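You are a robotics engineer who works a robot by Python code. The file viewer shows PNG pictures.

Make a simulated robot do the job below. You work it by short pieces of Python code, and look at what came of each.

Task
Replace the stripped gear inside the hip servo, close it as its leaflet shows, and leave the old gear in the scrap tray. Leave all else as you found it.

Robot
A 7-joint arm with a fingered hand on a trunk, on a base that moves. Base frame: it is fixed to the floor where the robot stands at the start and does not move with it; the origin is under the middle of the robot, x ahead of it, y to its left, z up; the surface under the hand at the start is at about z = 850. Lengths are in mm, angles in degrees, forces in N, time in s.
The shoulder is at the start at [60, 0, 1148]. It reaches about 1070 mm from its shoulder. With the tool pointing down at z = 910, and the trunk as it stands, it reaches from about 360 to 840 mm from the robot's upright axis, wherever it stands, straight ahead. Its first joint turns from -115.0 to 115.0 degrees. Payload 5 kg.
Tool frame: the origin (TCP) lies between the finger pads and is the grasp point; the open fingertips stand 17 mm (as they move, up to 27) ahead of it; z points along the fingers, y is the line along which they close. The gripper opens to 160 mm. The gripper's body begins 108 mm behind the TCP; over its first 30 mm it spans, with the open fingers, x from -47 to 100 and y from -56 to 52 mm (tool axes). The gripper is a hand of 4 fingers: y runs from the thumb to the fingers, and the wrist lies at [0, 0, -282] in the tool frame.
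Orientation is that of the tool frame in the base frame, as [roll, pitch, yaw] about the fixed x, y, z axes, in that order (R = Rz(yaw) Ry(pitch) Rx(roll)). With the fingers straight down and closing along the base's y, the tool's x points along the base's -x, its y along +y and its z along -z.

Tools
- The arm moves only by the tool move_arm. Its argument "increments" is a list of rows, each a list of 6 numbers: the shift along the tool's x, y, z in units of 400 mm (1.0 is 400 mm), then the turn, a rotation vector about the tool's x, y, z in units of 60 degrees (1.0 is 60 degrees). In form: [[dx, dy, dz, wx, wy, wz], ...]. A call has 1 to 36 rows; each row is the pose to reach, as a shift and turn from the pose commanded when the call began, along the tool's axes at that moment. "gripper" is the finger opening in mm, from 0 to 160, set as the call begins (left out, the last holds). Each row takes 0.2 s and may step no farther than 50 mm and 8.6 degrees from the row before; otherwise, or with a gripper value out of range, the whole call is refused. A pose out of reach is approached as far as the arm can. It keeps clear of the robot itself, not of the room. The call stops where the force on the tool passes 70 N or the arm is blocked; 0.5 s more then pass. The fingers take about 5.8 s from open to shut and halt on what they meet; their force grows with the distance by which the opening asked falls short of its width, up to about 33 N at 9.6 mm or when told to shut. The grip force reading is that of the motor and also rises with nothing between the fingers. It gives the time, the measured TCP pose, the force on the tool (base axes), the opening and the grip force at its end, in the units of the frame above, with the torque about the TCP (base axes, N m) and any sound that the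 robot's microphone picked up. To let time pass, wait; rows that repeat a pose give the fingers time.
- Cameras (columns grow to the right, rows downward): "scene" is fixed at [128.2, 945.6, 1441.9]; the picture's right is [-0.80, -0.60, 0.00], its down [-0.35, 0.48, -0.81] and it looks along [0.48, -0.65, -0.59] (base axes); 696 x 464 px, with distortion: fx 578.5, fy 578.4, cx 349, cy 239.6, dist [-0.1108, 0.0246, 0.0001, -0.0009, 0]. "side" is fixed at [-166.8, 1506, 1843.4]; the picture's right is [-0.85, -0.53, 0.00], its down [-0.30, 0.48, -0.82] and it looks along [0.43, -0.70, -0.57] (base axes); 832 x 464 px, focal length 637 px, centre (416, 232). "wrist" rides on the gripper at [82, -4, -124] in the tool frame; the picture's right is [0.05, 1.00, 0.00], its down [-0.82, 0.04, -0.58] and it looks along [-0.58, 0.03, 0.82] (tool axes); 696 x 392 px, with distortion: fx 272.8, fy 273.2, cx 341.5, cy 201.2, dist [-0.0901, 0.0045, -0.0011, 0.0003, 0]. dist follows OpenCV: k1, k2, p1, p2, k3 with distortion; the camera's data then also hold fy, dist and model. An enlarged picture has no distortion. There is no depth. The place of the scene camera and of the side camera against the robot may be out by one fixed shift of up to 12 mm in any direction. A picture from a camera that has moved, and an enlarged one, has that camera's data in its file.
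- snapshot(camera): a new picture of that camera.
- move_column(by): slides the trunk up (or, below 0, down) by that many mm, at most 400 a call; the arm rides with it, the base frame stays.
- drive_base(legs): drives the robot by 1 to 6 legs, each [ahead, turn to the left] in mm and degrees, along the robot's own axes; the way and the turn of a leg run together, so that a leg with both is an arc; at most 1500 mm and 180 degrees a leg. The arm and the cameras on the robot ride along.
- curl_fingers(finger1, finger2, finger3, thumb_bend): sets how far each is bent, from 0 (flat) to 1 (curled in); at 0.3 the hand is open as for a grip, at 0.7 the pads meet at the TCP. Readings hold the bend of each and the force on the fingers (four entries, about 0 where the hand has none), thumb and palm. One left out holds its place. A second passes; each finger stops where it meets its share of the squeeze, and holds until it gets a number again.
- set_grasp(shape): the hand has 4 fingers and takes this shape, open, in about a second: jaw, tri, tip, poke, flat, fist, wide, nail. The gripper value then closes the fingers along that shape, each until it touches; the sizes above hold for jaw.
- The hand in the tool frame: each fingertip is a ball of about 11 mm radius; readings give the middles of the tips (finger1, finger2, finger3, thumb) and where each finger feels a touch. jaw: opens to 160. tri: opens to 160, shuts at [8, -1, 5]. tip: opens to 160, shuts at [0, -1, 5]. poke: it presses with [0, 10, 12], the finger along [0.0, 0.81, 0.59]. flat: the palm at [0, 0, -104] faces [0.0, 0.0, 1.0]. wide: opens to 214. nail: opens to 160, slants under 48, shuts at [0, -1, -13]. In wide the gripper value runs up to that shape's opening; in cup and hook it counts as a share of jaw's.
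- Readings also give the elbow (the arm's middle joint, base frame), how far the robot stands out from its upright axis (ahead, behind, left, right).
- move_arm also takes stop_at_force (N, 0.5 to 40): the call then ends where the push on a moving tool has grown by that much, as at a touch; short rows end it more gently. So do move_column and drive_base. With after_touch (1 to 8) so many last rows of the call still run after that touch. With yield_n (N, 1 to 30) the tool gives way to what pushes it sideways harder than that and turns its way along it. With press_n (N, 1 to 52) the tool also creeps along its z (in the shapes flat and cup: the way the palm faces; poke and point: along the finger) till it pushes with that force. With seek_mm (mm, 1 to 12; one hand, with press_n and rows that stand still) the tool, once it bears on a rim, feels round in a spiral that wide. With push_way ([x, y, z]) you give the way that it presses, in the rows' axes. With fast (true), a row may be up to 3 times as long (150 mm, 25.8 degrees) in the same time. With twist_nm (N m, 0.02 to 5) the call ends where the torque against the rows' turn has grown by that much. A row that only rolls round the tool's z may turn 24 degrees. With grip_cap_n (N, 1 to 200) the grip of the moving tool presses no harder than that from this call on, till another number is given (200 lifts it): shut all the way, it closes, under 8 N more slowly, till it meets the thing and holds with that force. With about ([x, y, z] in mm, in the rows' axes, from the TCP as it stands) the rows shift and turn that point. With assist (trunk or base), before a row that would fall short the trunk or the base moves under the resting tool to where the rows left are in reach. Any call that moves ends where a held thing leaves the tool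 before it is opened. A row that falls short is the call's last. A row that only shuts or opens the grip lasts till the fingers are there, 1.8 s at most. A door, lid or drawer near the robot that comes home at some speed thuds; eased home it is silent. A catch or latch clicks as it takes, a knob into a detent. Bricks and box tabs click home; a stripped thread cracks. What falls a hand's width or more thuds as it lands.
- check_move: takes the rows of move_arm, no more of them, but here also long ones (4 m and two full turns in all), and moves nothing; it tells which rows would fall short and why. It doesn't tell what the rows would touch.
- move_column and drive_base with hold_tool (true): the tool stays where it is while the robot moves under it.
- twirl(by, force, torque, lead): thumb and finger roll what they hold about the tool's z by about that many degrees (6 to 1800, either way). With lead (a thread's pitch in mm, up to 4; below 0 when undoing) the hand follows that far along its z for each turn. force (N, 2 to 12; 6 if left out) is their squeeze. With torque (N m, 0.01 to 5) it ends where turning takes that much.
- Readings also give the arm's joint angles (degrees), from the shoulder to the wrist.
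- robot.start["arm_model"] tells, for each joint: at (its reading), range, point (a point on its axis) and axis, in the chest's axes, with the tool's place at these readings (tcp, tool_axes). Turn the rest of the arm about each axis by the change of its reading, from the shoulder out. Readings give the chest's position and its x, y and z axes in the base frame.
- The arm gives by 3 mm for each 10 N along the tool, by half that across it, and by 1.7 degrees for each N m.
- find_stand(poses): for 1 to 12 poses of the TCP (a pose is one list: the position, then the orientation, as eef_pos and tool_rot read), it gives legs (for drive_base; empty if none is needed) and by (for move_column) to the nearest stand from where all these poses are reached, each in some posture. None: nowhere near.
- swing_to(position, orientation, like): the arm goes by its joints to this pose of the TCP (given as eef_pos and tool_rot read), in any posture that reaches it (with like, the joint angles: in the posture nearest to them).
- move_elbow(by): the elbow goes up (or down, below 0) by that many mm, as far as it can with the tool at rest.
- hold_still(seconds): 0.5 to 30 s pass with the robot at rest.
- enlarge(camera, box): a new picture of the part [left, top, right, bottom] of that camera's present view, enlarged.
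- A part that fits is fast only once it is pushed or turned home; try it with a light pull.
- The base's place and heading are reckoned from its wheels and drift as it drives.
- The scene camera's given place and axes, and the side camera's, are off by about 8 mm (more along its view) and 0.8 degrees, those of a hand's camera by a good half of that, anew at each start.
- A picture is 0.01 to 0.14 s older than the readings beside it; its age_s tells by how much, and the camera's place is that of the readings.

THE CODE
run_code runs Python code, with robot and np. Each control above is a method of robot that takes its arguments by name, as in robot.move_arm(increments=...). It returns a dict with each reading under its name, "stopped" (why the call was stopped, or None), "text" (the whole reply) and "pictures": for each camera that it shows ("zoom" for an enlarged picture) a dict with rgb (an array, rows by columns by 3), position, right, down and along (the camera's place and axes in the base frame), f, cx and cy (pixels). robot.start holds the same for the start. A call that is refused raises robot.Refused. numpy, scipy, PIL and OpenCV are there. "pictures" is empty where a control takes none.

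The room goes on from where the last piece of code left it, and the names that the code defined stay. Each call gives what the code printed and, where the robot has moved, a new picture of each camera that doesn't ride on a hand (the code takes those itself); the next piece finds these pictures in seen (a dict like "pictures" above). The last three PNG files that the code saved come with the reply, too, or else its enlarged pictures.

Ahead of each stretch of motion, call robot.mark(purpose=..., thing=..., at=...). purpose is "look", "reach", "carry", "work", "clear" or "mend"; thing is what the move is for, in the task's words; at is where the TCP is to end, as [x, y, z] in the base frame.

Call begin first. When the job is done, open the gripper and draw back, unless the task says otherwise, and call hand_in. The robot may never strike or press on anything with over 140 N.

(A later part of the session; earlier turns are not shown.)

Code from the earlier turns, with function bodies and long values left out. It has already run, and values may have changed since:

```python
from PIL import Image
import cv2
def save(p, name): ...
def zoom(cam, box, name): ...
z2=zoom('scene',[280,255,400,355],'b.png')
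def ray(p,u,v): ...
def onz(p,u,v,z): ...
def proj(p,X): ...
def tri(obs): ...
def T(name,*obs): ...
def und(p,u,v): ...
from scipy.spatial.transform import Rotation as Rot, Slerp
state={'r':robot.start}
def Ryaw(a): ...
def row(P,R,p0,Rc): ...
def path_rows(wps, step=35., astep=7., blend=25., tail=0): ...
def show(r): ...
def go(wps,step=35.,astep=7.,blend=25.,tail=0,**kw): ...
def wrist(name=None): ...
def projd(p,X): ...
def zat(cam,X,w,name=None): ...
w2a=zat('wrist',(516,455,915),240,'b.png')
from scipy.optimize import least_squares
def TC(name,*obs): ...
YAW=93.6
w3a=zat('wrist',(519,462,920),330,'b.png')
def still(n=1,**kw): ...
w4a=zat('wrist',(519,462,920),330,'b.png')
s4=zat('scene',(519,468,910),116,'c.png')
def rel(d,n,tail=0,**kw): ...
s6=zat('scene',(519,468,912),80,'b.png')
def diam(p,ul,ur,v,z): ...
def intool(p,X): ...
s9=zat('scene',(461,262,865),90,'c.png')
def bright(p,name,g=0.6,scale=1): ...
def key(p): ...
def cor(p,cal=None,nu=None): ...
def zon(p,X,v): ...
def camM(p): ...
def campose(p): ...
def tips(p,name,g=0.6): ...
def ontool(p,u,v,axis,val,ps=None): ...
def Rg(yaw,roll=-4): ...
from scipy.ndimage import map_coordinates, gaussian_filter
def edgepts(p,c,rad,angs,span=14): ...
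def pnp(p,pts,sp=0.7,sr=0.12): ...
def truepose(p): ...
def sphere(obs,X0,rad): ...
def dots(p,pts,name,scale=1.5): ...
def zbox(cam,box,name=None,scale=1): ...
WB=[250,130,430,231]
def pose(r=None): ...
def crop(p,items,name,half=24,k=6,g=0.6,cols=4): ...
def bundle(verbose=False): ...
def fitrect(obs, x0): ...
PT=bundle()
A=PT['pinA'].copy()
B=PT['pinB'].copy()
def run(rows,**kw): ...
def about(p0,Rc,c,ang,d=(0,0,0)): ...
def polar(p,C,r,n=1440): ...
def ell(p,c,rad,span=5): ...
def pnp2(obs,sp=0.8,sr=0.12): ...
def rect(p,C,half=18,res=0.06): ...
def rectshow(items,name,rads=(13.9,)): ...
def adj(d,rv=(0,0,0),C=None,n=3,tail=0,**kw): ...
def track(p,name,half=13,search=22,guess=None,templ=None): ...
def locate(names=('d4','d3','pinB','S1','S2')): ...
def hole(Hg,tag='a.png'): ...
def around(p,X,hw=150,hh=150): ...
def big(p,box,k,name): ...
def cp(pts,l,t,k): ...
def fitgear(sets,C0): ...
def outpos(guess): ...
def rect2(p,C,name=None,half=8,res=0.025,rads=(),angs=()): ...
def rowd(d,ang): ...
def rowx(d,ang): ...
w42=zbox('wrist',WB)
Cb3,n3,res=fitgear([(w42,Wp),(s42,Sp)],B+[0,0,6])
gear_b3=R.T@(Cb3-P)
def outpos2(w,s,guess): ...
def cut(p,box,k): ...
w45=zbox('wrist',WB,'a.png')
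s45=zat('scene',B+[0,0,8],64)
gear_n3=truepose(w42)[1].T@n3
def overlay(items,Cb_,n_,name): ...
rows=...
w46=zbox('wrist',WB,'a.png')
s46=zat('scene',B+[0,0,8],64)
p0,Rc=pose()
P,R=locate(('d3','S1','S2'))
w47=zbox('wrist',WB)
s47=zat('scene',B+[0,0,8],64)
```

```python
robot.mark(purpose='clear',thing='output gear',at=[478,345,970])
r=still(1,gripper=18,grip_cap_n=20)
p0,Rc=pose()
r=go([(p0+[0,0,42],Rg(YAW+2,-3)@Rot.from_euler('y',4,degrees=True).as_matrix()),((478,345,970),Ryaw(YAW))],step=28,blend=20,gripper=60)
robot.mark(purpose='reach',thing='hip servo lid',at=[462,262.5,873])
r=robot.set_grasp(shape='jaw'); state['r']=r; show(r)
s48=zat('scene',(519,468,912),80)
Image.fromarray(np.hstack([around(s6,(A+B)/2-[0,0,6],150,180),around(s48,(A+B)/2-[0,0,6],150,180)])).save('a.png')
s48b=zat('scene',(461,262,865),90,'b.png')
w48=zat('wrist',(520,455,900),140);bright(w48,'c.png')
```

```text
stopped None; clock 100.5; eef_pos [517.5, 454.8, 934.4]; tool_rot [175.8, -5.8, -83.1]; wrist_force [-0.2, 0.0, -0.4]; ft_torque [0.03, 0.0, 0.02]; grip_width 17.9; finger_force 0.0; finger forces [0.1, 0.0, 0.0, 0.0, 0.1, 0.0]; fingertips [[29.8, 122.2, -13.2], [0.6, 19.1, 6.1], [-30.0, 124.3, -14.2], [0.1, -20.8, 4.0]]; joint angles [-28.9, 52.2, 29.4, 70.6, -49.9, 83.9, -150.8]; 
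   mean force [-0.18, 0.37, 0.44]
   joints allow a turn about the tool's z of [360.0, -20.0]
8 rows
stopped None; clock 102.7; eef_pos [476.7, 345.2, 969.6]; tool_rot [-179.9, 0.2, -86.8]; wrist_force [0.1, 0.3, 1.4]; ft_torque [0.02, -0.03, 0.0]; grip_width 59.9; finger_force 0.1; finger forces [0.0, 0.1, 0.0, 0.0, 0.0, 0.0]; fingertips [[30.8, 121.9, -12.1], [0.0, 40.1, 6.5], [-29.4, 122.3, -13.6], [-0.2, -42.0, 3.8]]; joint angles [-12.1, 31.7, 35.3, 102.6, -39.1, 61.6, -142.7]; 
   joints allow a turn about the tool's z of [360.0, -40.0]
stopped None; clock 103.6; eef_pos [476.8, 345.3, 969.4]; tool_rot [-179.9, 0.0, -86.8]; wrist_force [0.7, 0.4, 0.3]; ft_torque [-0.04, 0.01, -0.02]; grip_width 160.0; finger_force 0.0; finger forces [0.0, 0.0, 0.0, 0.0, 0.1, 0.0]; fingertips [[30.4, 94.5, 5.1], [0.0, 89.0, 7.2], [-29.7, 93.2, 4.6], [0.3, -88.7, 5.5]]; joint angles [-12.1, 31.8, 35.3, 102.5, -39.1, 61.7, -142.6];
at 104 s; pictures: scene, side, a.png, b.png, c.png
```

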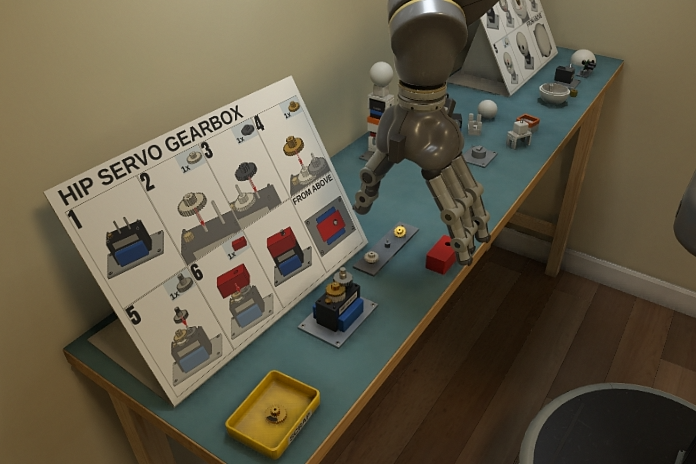

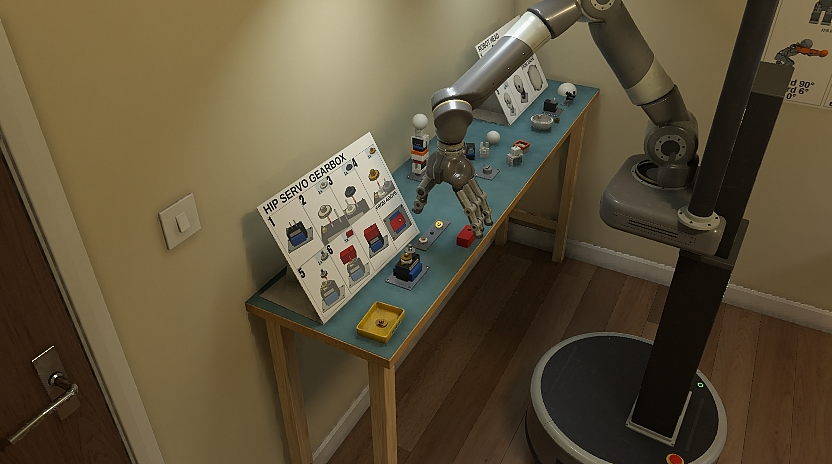

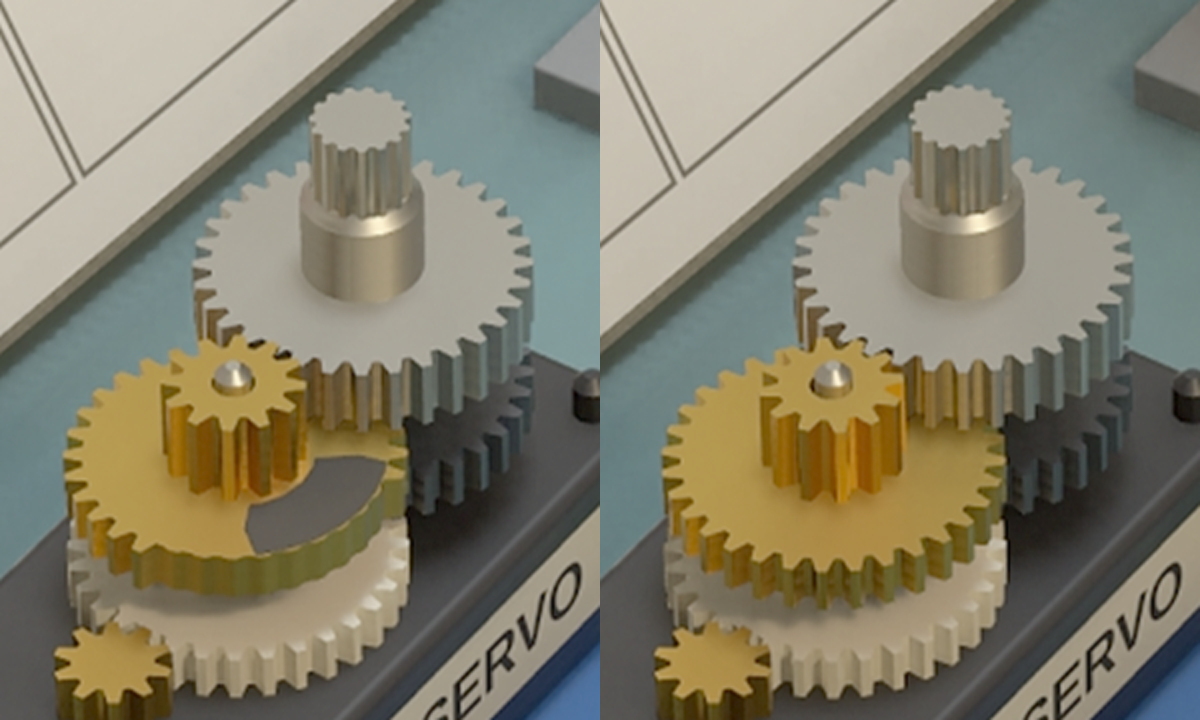

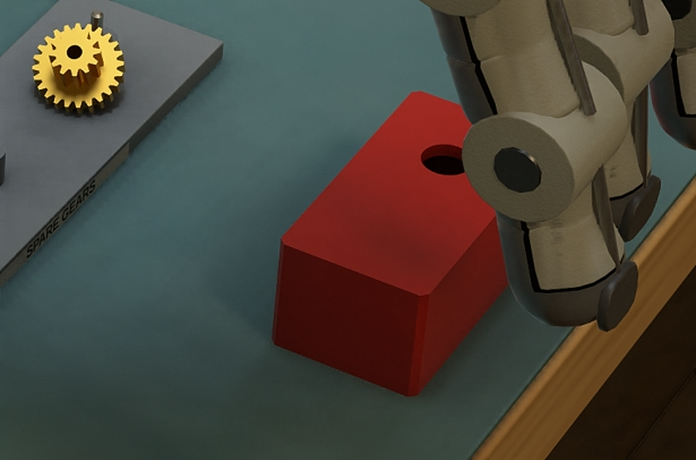

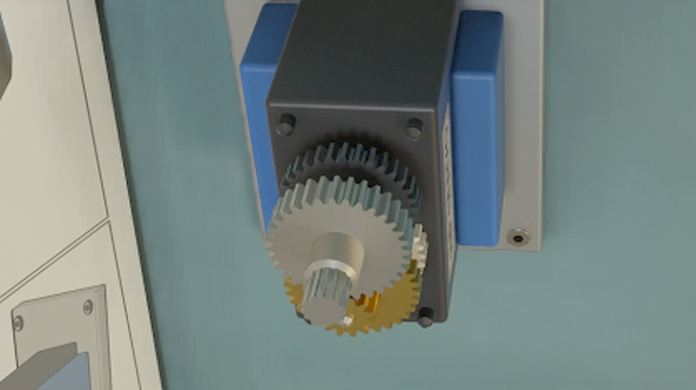

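```python
LH=onz(cor(s9),447,159,877);print(LH,[onz(cor(s9),*q,877) for q in ((292,231),(408,96),(290,245),(418,294),(431,290),(520,183))])
SC=(PT['d1']+PT['d2']+PT['d3']+PT['d4'])/4;ax=(PT['d1']+PT['d2']-PT['d3']-PT['d4']);ax/=np.linalg.norm(ax);print(SC,np.degrees(np.arctan2(ax[1],ax[0])),(B-SC)@ax)
LC=LH-ax*((B-SC)@ax);print(LC)
r=go([((LC[0],LC[1],935),Ryaw(YAW)),((LC[0],LC[1],902),Ryaw(YAW))],step=7.5,blend=25,gripper=46)
print(pose()[0])
w49=zbox('wrist',[200,65,490,228],'a.png');s49=zat('scene',(461,262,875),116);bright(s49,'b.png')
```

```text
[463.59 250.39 877.  ] [array([476.86, 291.56, 877.  ]), array([481.66, 235.68, 877.  ]), array([474.73, 295.85, 877.  ]), array([445.42, 293.96, 877.  ]), array([443.96, 291.22, 877.  ]), array([447.11, 248.46, 877.  ])]
[517.62 469.13 900.46] 93.64137338470715 -12.677538977818084
[462.79 263.04 876.99]
18 rows
stopped None; clock 107.7; eef_pos [464.3, 262.2, 901.0]; tool_rot [-179.8, 0.1, -86.3]; wrist_force [0.1, -0.4, 0.3]; ft_torque [0.01, 0.0, 0.0]; grip_width 46.4; finger_force 0.0; finger forces [0.0, 0.1, 0.0, 0.0, 0.0, 0.0]; fingertips [[30.3, 32.5, 6.2], [-0.3, 33.5, 5.8], [-30.4, 34.7, 5.9], [0.4, -36.2, 3.2]]; joint angles [-5.0, 31.5, 33.2, 115.6, -38.5, 46.7, -141.0]; 
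   joints allow a turn about the tool's z of [360.0, -40.0]
[464.46 262.41 902.13]
at 108 s; pictures: scene, side, a.png, b.png
```

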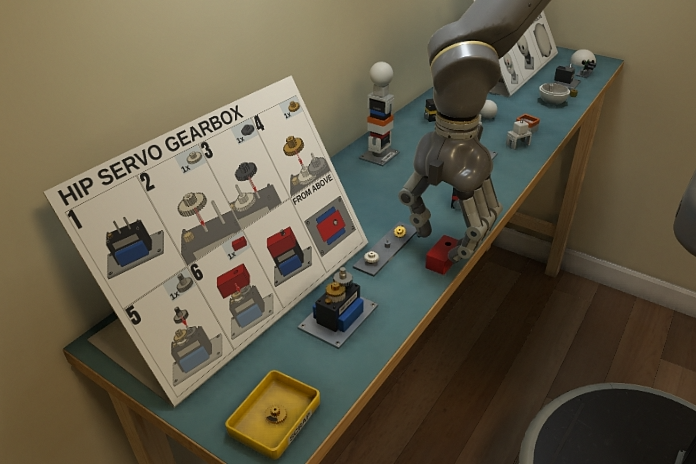

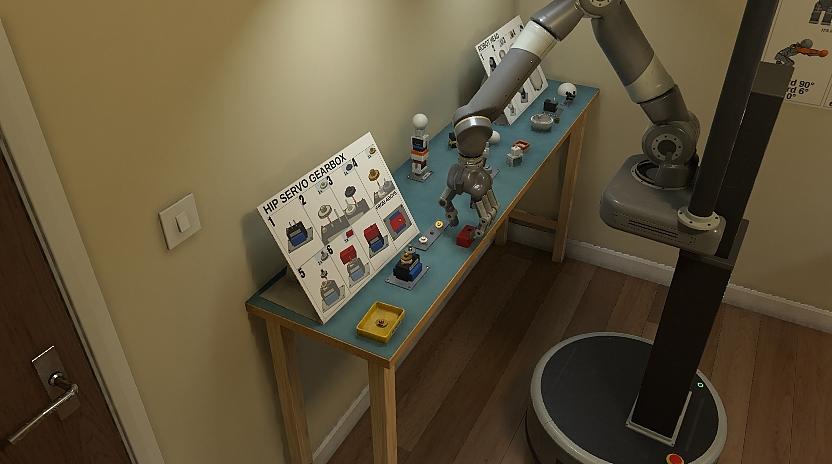

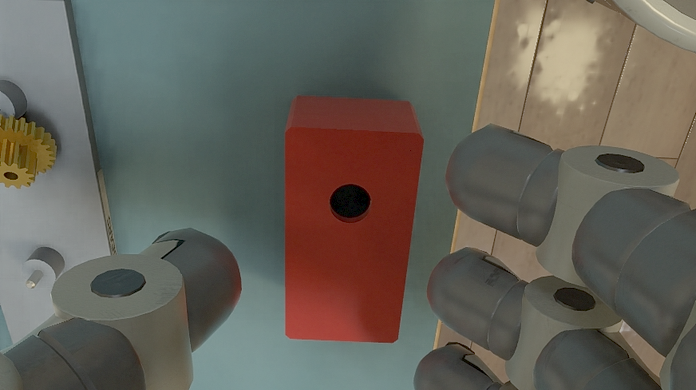

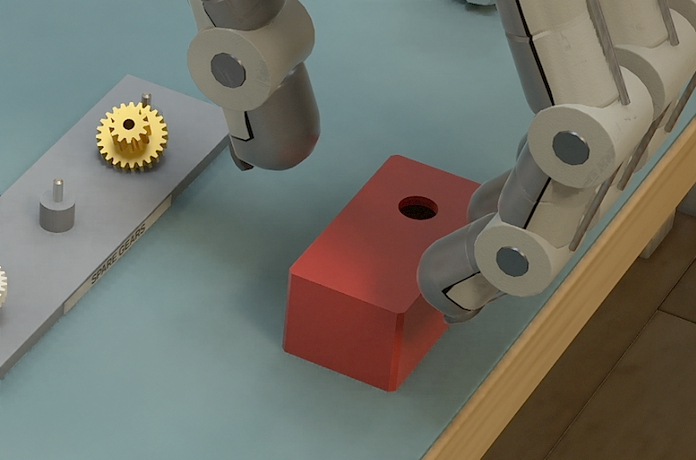

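```python
PT['LH']=LH
pnp2([(w49,'LH',350,202.8),(w49,'small',10,175.5)])
P,R=truepose(w49);d=np.array([LC[0]-0.3,LC[1],873.8])-P;print(P,d)
p0,Rc=pose()
r=run([row(p0+[d[0]*s,d[1]*s,z],Ryaw(YAW),p0,Rc) for s,z in ((0.7,-4),(1,-11),(1,-19),(1,-25),(1,d[2]))])
w50=zbox('wrist',[200,90,490,253],'a.png')
print(pose()[0])
```

```text
pnp [0.83, 0.35, -0.59, 0.01, 0.02, 0.01] [-0.3  0.   0.2 -0. ]
[465.45 262.97 902.67] [ -2.96   0.08 -28.87]
stopped None; clock 109.0; eef_pos [460.6, 262.5, 874.0]; tool_rot [179.6, -0.3, -86.3]; wrist_force [0.2, 0.4, 0.7]; ft_torque [-0.04, -0.01, 0.03]; grip_width 46.4; finger_force 0.1; finger forces [0.1, 0.0, 0.0, 0.1, 0.0, 0.1]; fingertips [[30.3, 32.5, 6.2], [-0.3, 33.5, 5.8], [-30.4, 34.7, 5.9], [0.4, -36.2, 3.2]]; joint angles [-6.9, 34.6, 31.3, 115.9, -40.2, 43.7, -137.8]; 
   joints allow a turn about the tool's z of [360.0, -50.0]
[460.86 263.11 874.43]
at 109 s; pictures: scene, side, a.png
```

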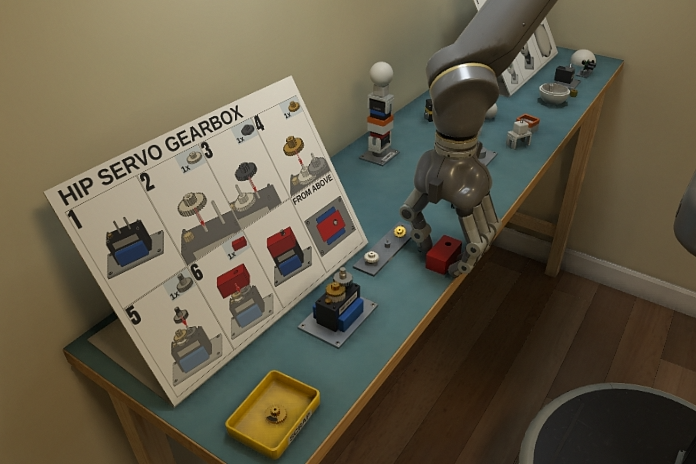

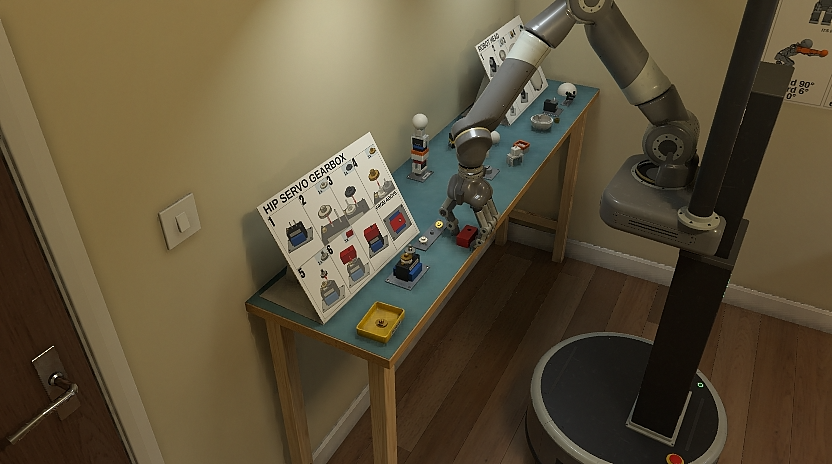

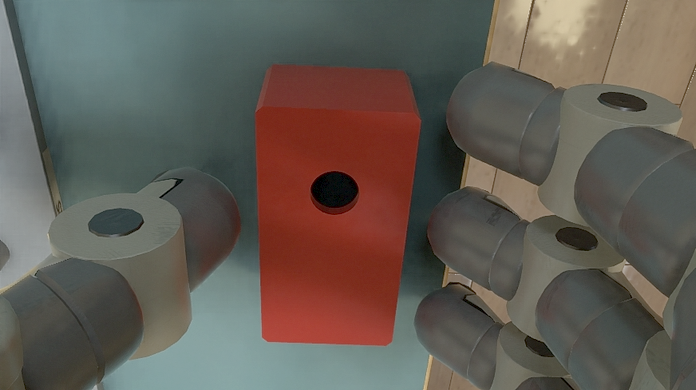

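```python
r=still(1,gripper=0,grip_cap_n=20)
w51=zbox('wrist',[200,90,490,253],'a.png')
```

```text
stopped None; clock 110.5; eef_pos [460.6, 262.6, 874.3]; tool_rot [179.6, -0.2, -86.3]; wrist_force [-0.4, -0.5, 0.0]; ft_torque [0.0, 0.0, -0.01]; grip_width 30.9; finger_force 19.6; finger forces [5.2, 5.8, 6.3, 0.1, 17.5, 0.1]; fingertips [[29.5, 25.3, 5.8], [0.2, 25.5, 6.3], [-29.7, 24.6, 5.9], [0.6, -25.7, 3.1]]; joint angles [-6.9, 34.6, 31.3, 115.9, -40.2, 43.6, -137.8]; 
   mean force [-0.21, 0.0, 0.03]
   touch [[30.4, 18.3, 5.7], [0.2, 16.9, 5.4], [-29.4, 17.1, 6.5], [0.2, -17.0, 4.3]]
   joints allow a turn about the tool's z of [360.0, -50.0]
at 111 s; pictures: scene, side, a.png
```

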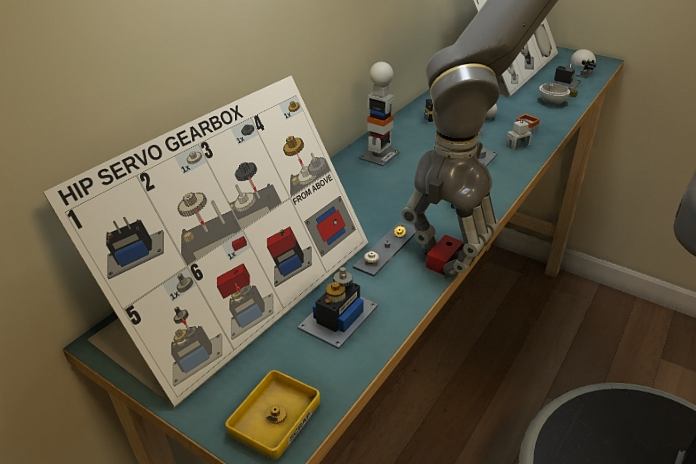

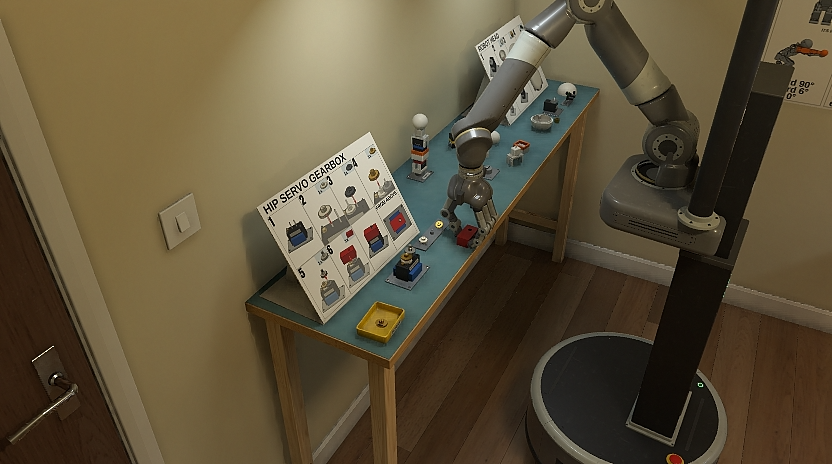

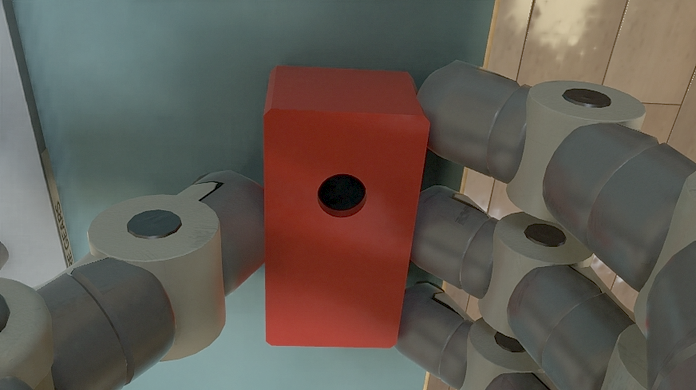

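```python
p0,Rc=pose()
hov=np.array([SC[0],SC[1],951.0])
robot.mark(purpose='carry',thing='hip servo lid',at=[float(SC[0]),float(SC[1]),920.5])
Rl=Ryaw(YAW)
r=go([(p0+[0,0,55],Rl),((490,370,978),Rl),(hov+[0,0,26],Rl),(hov,Rl)],step=26,blend=[25,40,13])
P,R=locate(('S1','S2'))
LB=[200,90,490,253]
w52=zbox('wrist',LB,'a.png',scale=1.5);s52=zat('scene',(519,468,925),116);bright(s52,'b.png',scale=1.5)
```

```text
14 rows
stopped None; clock 113.8; eef_pos [518.3, 469.8, 949.2]; tool_rot [-179.8, 0.1, -86.4]; wrist_force [0.2, -1.5, -0.1]; ft_torque [0.03, 0.0, 0.02]; grip_width 31.0; finger_force 19.8; finger forces [5.3, 6.3, 6.5, 0.1, 18.0, 0.0]; fingertips [[29.5, 25.3, 5.8], [0.2, 25.5, 6.3], [-29.7, 24.6, 5.9], [0.6, -25.7, 3.1]]; joint angles [-26.1, 48.0, 32.1, 77.0, -47.0, 73.2, -142.1]; 
   touch [[30.6, 17.2, 5.5], [0.6, 17.1, 6.0], [-30.0, 16.5, 6.4], [-0.5, -16.1, 4.4]]
   joints allow a turn about the tool's z of [360.0, -30.0]
S1 191.4 176.4 0.98; S2 483.8 193.4 0.98; pnp [-0.81, 0.72, 0.48, 0.02, 0.03, -0.01] [-0.1  0.1  0.2  0.1]
true [517.92 470.4  950.48] [-179.9     0.03  -86.31]
at 114 s; pictures: scene, side, a.png, b.png
```

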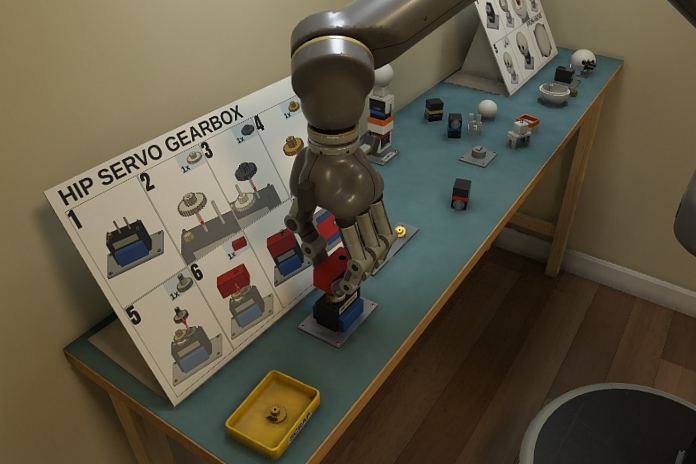

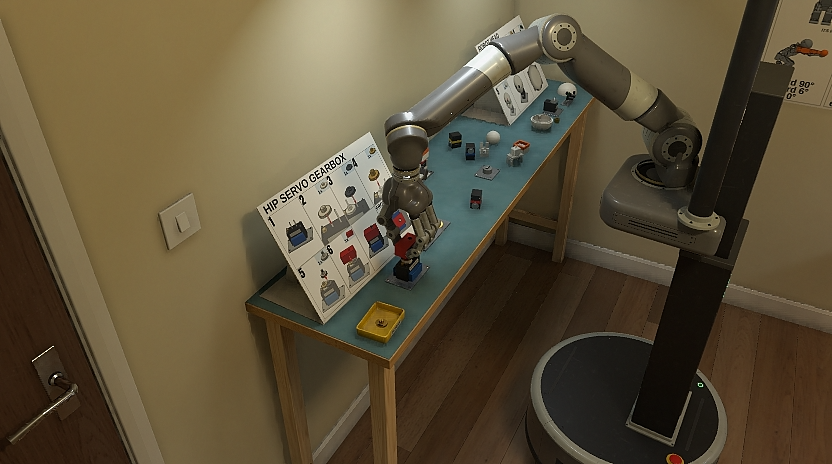

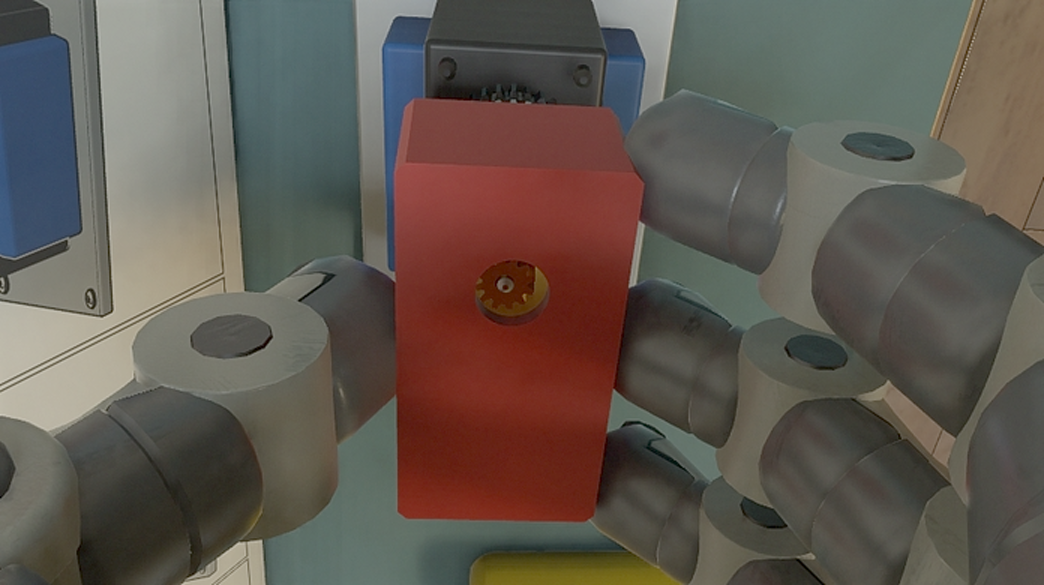

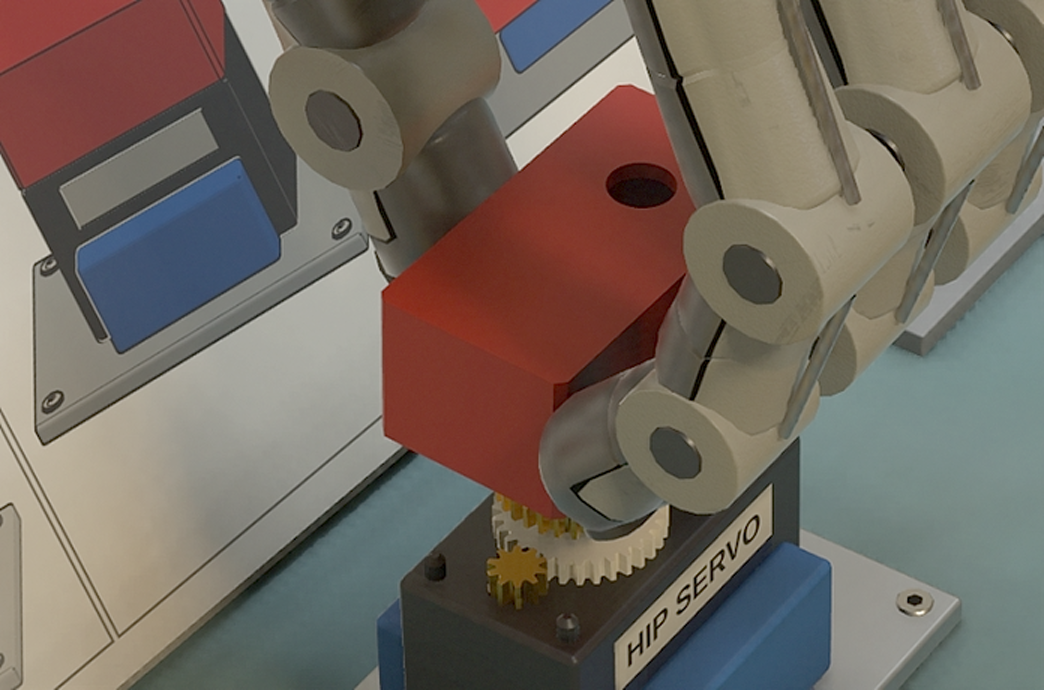

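```python
def lidedges(cam,dim,full=False):
    a,b,h,rh,yh=dim;E=[]
    def seg(p,q,n): 
        p=np.array(p,float);q=np.array(q,float)
        for t in np.linspace(0,1,n): E.append((p+(q-p)*t,(q-p)/np.linalg.norm(q-p)))
    if cam=='wrist':
        seg((a,-b+4,0),(a,b-4,0),16);seg((-a,-b+4,0),(-a,b-4,0),16);seg((-a+4,b,0),(a-4,b,0),10);seg((-a+4,-b,0),(a-4,-b,0),10);seg((-a+4,-b,-h),(a-4,-b,-h),10)
        for t in np.radians(np.arange(200,341,14)): E.append((np.array([rh*np.cos(t),yh+rh*np.sin(t),0]),np.array([-np.sin(t),np.cos(t),0])))
    else:
        seg((a,-b+4,0),(a,b-4,0),16);seg((-a,b-(56 if full else 24),0),(-a,b-4,0),10);seg((-a+4,b,0),(a-4,b,0),10);seg((-a+8,b,-h),(a-4,b,-h),10);seg((a-(28 if full else 8),-b,0),(a-3,-b,0),6 if full else 3)
        for t in np.radians(np.arange(60,201,14)): E.append((np.array([rh*np.cos(t),yh+rh*np.sin(t),0]),np.array([-np.sin(t),np.cos(t),0])))
    return E
def lidR(x): return Rot.from_euler('xyz',x[3:6],degrees=True).as_matrix()
def fitlid(pics,x0,dim,fitdim=False,spans=(8,5,3,2.5),name=None):
    x=np.array(x0,float);dim=np.array(dim,float)
    ims=[gaussian_filter((p['rgb']/255.)**0.6,(0.8,0.8,0)) for p in pics];qs=[cor(p) for p in pics]
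    for span in spans:
        M=[]
        for i,(p,im,q) in enumerate(zip(pics,ims,qs)):
            for j,(X,t) in enumerate(lidedges(p['cam'],dim,p is z2)):
                Rl_=lidR(x);u=proj(q,x[:3]+Rl_@X);tt=proj(q,x[:3]+Rl_@(X+0.1*t))-u;nn=np.array([-tt[1],tt[0]])/np.linalg.norm(tt)
                s=np.arange(-span,span+.01,0.1);pts=u[None]+s[:,None]*nn
                f_=lambda o:np.array([map_coordinates(im[...,k],[pts[:,1]+o*nn[1],pts[:,0]+o*nn[0]],order=1) for k in range(3)])
                g=np.linalg.norm(f_(0.9)-f_(-0.9),axis=0);k=np.argmax(g);M.append((i,j,pts[k],nn))
        def f(y):
            d=y[6:] if fitdim else dim;EE=[lidedges(p['cam'],d,p is z2) for p in pics];Rl_=lidR(y)
            return np.array([(proj(qs[i],y[:3]+Rl_@EE[i][j][0])-pt)@nn for i,j,pt,nn in M])
        s=least_squares(f,np.r_[x,dim] if fitdim else x,loss='cauchy',f_scale=0.7);x=s.x[:6]
        if fitdim: dim=s.x[6:]
    print('lid',x,dim if fitdim else '','median res',np.median(abs(s.fun)))
    if name:
        out=[]
        for i,p in enumerate(pics[:2]):
            im=(255*(p['rgb']/255.)**0.6).astype(np.uint8).copy()
            for X,t in lidedges(p['cam'],dim):
                u=proj(qs[i],x[:3]+lidR(x)@X);cv2.circle(im,tuple(int(round(c*16)) for c in u),16,(0,255,0),-1,cv2.LINE_AA,4)
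            out.append(cv2.copyMakeBorder(im[:,150:550],0,464-im.shape[0],0,0,cv2.BORDER_CONSTANT))
        Image.fromarray(cv2.resize(np.hstack(out),None,fx=1.6,fy=1.6,interpolation=cv2.INTER_CUBIC)).save(name)
    return x,dim
seat,DIM=fitlid([w3a,s4,z2,w2a,w4a],[SC[0],SC[1],924,0,0,3.64],[17,32.5,27,5.5,-12.7],True,name='a.png')
pnp2([(w52,'d4',447/1.5,71/1.5),(w52,'d3',584/1.5,77/1.5),(w52,'pinA',505.5/1.5,286/1.5)]) if False else None
print([proj(cor(w52),PT[k])*1.5 for k in ('d4','d3','pinA')])
x,_=fitlid([w52,s52],[P[0],P[1],P[2]+3,0,0,3.7],DIM,name='b.png');print('vs seat',x-seat)
```

```text
lid [517.67 469.41 924.36  -0.     0.1    3.92] [ 17.05  32.13  27.16   4.78 -12.84] median res 0.19961508323647015
[array([448.1 ,  69.75]), array([584.36,  76.5 ]), array([505.74, 284.59])]
lid [517.52 470.39 953.61   0.62  -2.39   3.42]  median res 0.35844316212520844
vs seat [-0.14  0.98 29.25  0.62 -2.49 -0.5 ]
at 114 s; pictures: a.png, b.png
```

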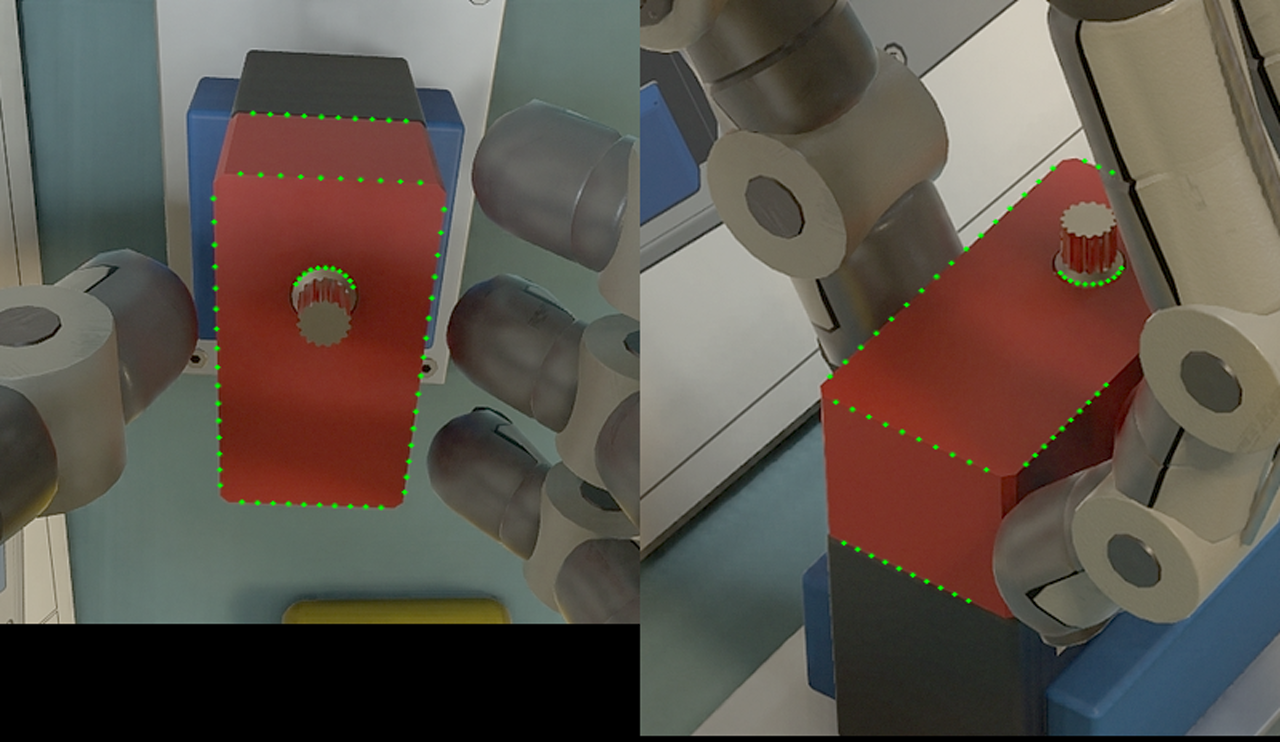

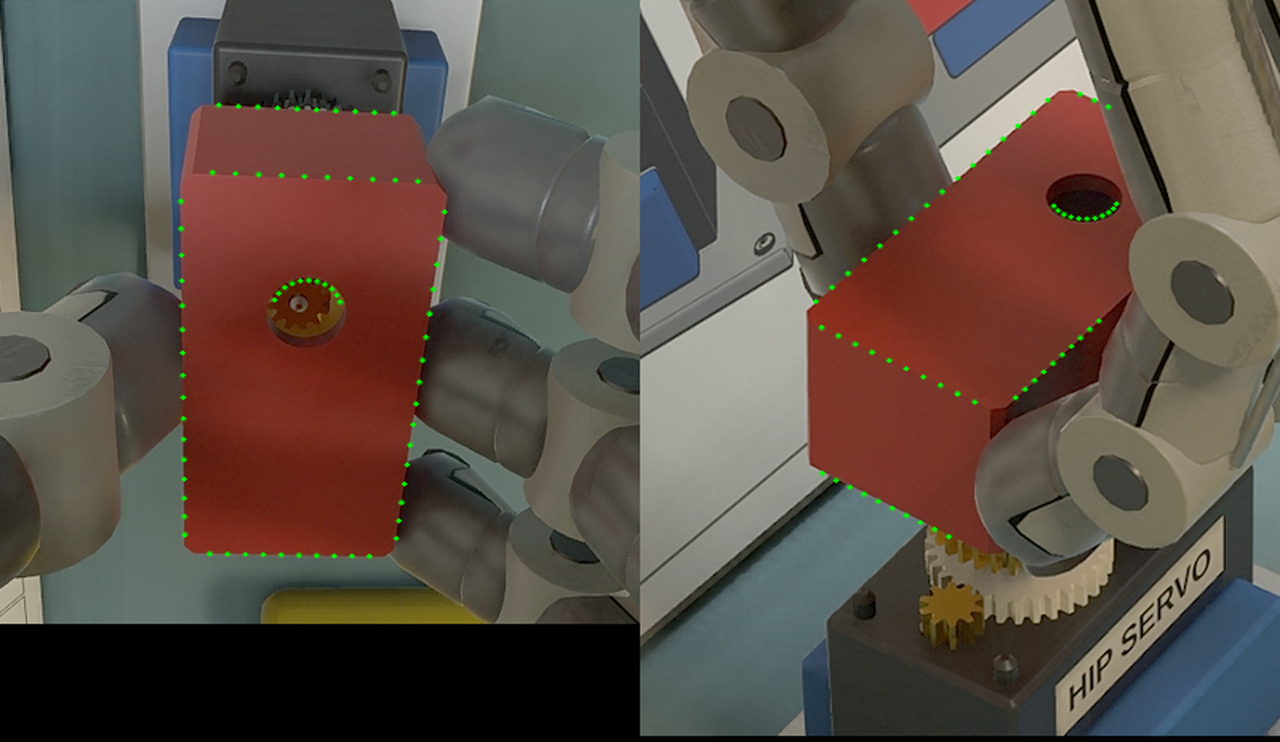

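```python
DIM[3]=5.3
x,dd=fitlid([w52,s52],x,DIM,True);x,_=fitlid([w52,s52],x,DIM)
seat=np.array([517.65,469.27,924.35,0,0,3.7])
e=seat-x;print(e)
r=adj([e[0],e[1],-5.5],rv=e[3:],C=x[:3],n=4)
def lidnow(guess,name='b.png'):
    P,R=locate(('S1','S2'))
    w=zbox('wrist',LB);s=zat('scene',(519,468,920),116)
    if guess is None: guess=np.r_[P+R@lid_t,Rot.from_matrix(R@lid_R).as_euler('xyz',degrees=True)]
    x,_=fitlid([w,s],guess,DIM,name=name);print('vs seat',x-seat,'bottom',x[:3]+lidR(x)@[0,0,-27.1]-seat[:3]+[0,0,27.1]);return x,w,s
P,R=truepose(w52);lid_t=R.T@(x[:3]-P);lid_R=R.T@lidR(x)
x,w53,s53=lidnow(None)
```

```text
lid [517.52 470.41 953.66   0.37  -2.31   3.39] [ 17.04  32.01  27.     5.41 -12.71] median res 0.2170758299630988
lid [517.51 470.45 953.64   0.49  -2.36   3.39]  median res 0.3093078563988922
[  0.14  -1.18 -29.29  -0.49   2.36   0.31]
stopped None; clock 115.0; eef_pos [517.8, 468.5, 943.7]; tool_rot [177.7, -0.3, -86.4]; wrist_force [-0.3, -0.1, -1.0]; ft_torque [0.03, 0.05, 0.04]; grip_width 31.1; finger_force 20.1; finger forces [5.6, 6.4, 6.3, 0.0, 18.3, 0.0]; fingertips [[29.5, 25.3, 5.8], [0.2, 25.5, 6.3], [-29.7, 24.6, 5.9], [0.6, -25.7, 3.1]]; joint angles [-25.9, 49.8, 32.2, 74.8, -46.6, 76.0, -144.7]; 
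   touch [[30.5, 17.2, 5.8], [-0.1, 17.1, 6.2], [-29.7, 17.2, 6.5], [-0.1, -16.5, 4.1]]
   joints allow a turn about the tool's z of [360.0, -30.0]
S1 190.4 179.4 0.98; S2 489.6 194.6 0.97; pnp [-0.32, -0.05, 1.41, -0.03, 0.01, 0.01] [-0.5  0.1  0.6 -0. ]
true [517.87 468.96 944.34] [177.69  -0.27 -86.34]
lid [517.66 468.85 947.93  -0.11   0.02   3.5 ]  median res 0.4048393707983836
vs seat [ 0.01 -0.42 23.58 -0.11  0.02 -0.2 ] bottom [-0.   -0.47 23.58]
at 115 s; pictures: scene, side, b.png
```

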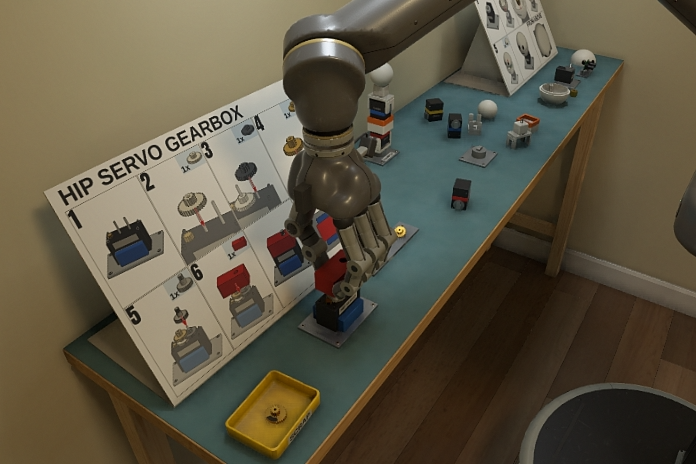

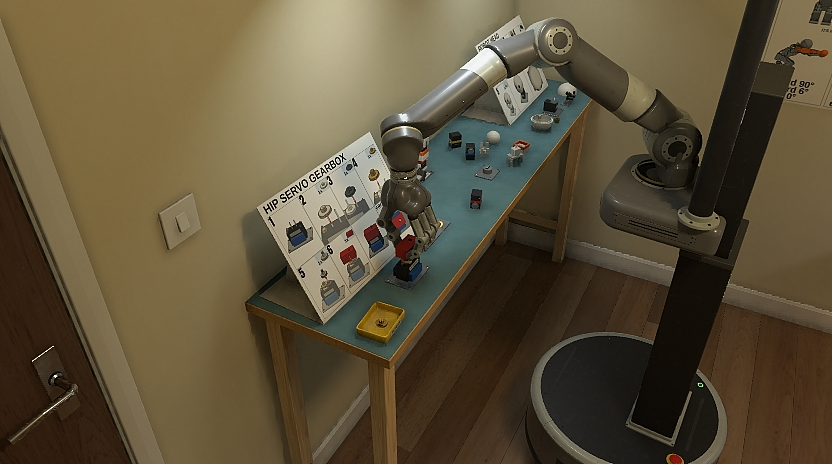

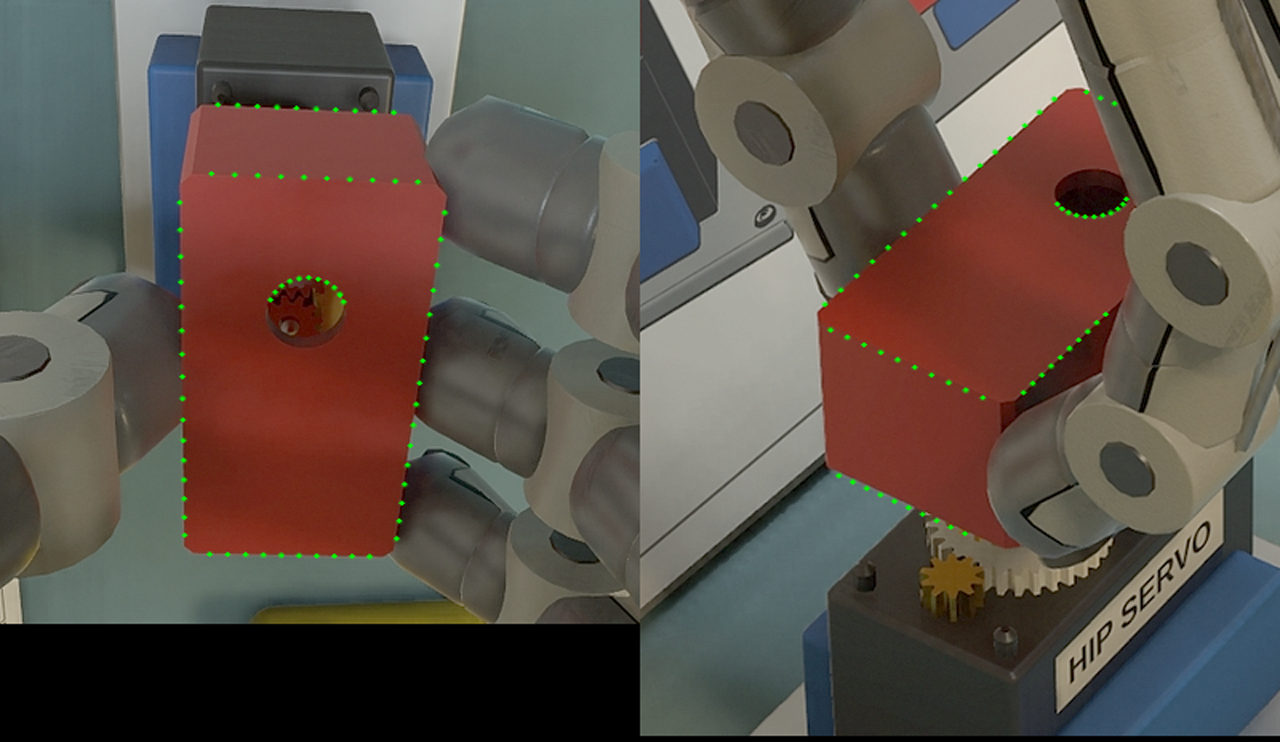

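```python
p0,Rc=pose();Rn=Rot.from_euler('z',0.15,degrees=True).as_matrix()@Rc
r=run([row(p0+[0,0.35,z],Rn,p0,Rc) for z in (-1.5,-4,-7,-10,-12.5,-15,-17,-18.5)],stop_at_force=3)
x,w54,s54=lidnow(None)
```

```text
stopped None; clock 116.9; eef_pos [518.3, 467.9, 925.6]; tool_rot [177.8, -0.2, -85.9]; wrist_force [-0.1, -0.2, 0.3]; ft_torque [0.0, -0.01, 0.03]; grip_width 30.2; finger_force 19.7; finger forces [5.3, 6.0, 6.0, 0.0, 17.2, 0.0]; fingertips [[29.9, 25.1, 6.2], [0.2, 25.5, 6.3], [-29.7, 24.6, 5.9], [-0.5, -26.8, 3.4]]; joint angles [-25.9, 51.0, 32.0, 75.4, -46.7, 74.0, -144.0]; 
   touch [[29.0, 17.5, 6.5], [-0.1, 17.1, 5.6], [-30.4, 16.1, 5.9], [-0.7, -17.0, 5.1]]
   joints allow a turn about the tool's z of [360.0, -30.0]
S1 183.8 175.6 0.99; S2 507.6 194.6 0.98; pnp [0.83, 0.37, 0.08, 0.01, -0.03, 0.03] [-0.1  0.1 -0.  -0.1]
true [518.   468.1  927.42] [177.8   -0.22 -85.85]
lid [518.3  468.3  930.38  -0.03   0.65   3.89]  median res 0.29022341457079764
vs seat [ 0.65 -0.97  6.03 -0.03  0.65  0.19] bottom [ 0.34 -1.01  6.03]
at 117 s; pictures: scene, side, b.png
```

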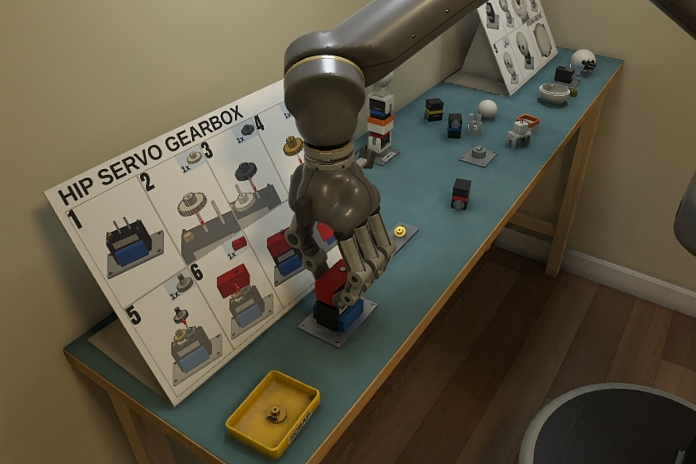

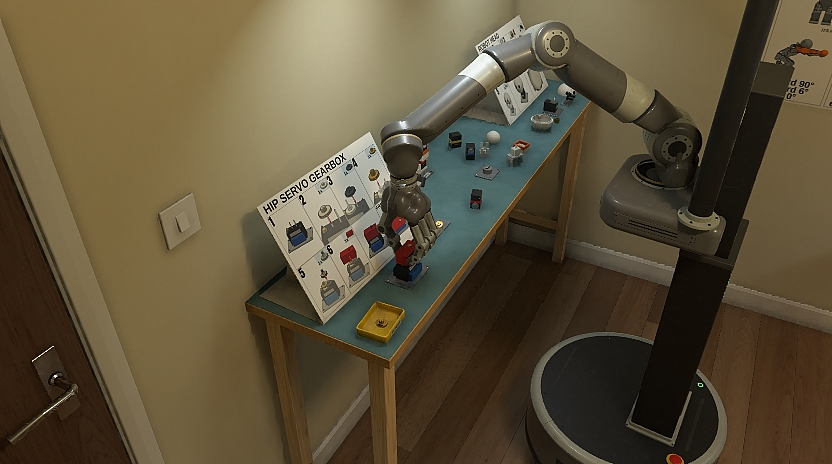

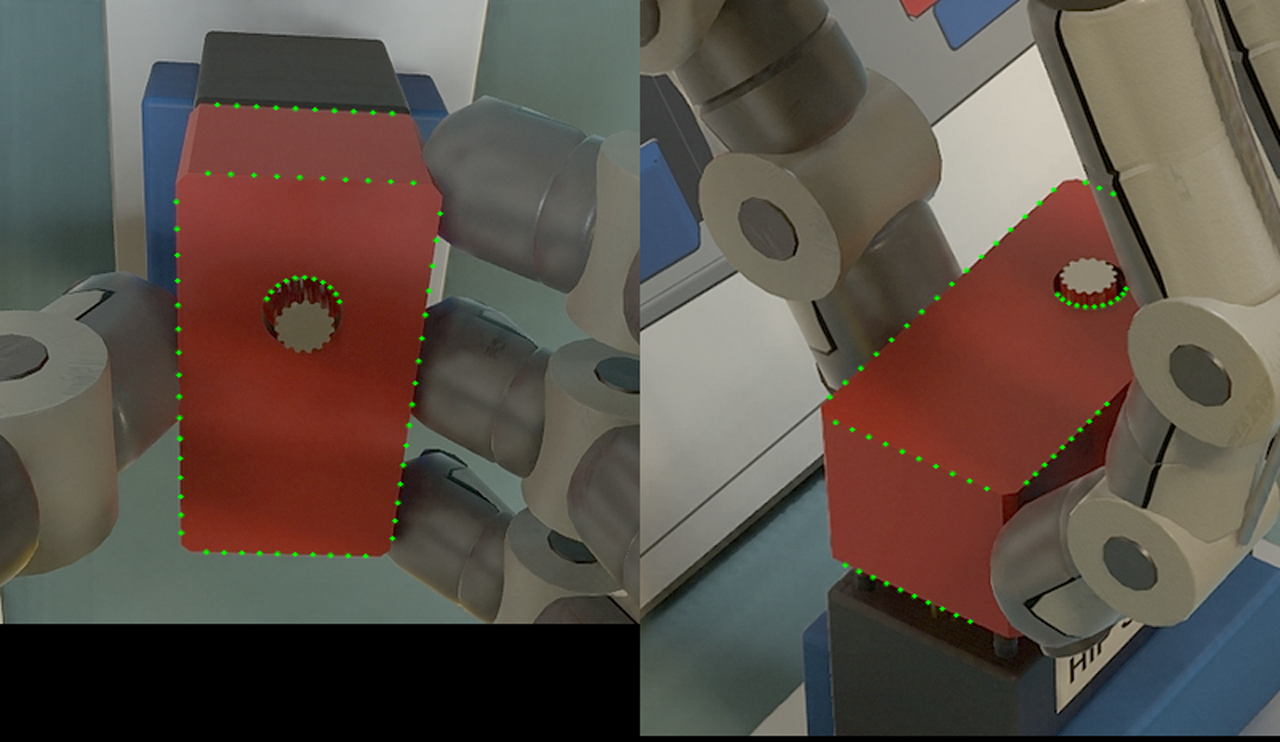

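```python
robot.mark(purpose='work',thing='hip servo lid',at=[517.6,469.2,920.0])
p0,Rc=pose()
r=run([row(p0+[-0.45,1.1,z],Rc,p0,Rc) for z in (-0.2,-0.8,-1.6,-2.4,-3.2,-4,-4.8,-5.6,-6.4)],stop_at_force=5)
x,w55,s55=lidnow(None)
```

```text
stopped None; clock 118.9; eef_pos [517.2, 468.6, 920.7]; tool_rot [177.8, -0.2, -85.9]; wrist_force [-0.3, -1.2, 2.9]; ft_torque [-0.04, 0.01, -0.01]; grip_width 30.2; finger_force 19.5; finger forces [5.5, 6.1, 6.0, 0.1, 17.7, 0.0]; fingertips [[29.9, 25.1, 6.2], [0.2, 25.5, 6.3], [-29.7, 24.6, 5.9], [-0.5, -26.8, 3.4]]; joint angles [-26.1, 51.5, 31.9, 75.3, -46.8, 73.5, -143.6]; 
   touch [[29.7, 17.0, 6.3], [-0.6, 16.8, 6.0], [-30.6, 16.0, 5.5], [-0.2, -17.1, 4.1]]
   joints allow a turn about the tool's z of [360.0, -30.0]
S1 177.6 178.8 0.99; S2 510.8 198.4 0.99; pnp [0.27, 0.23, -0.27, 0.01, -0.01, 0.03] [ 0.1  0.1 -0.1 -0.1]
true [517.37 469.76 922.14] [177.8   -0.31 -85.84]
lid [517.71 469.86 925.32  -0.24   0.66   4.02]  median res 0.2993460128419886
vs seat [ 0.06  0.59  0.97 -0.24  0.66  0.32] bottom [-0.25  0.45  0.98]
at 119 s; pictures: scene, side, b.png
```

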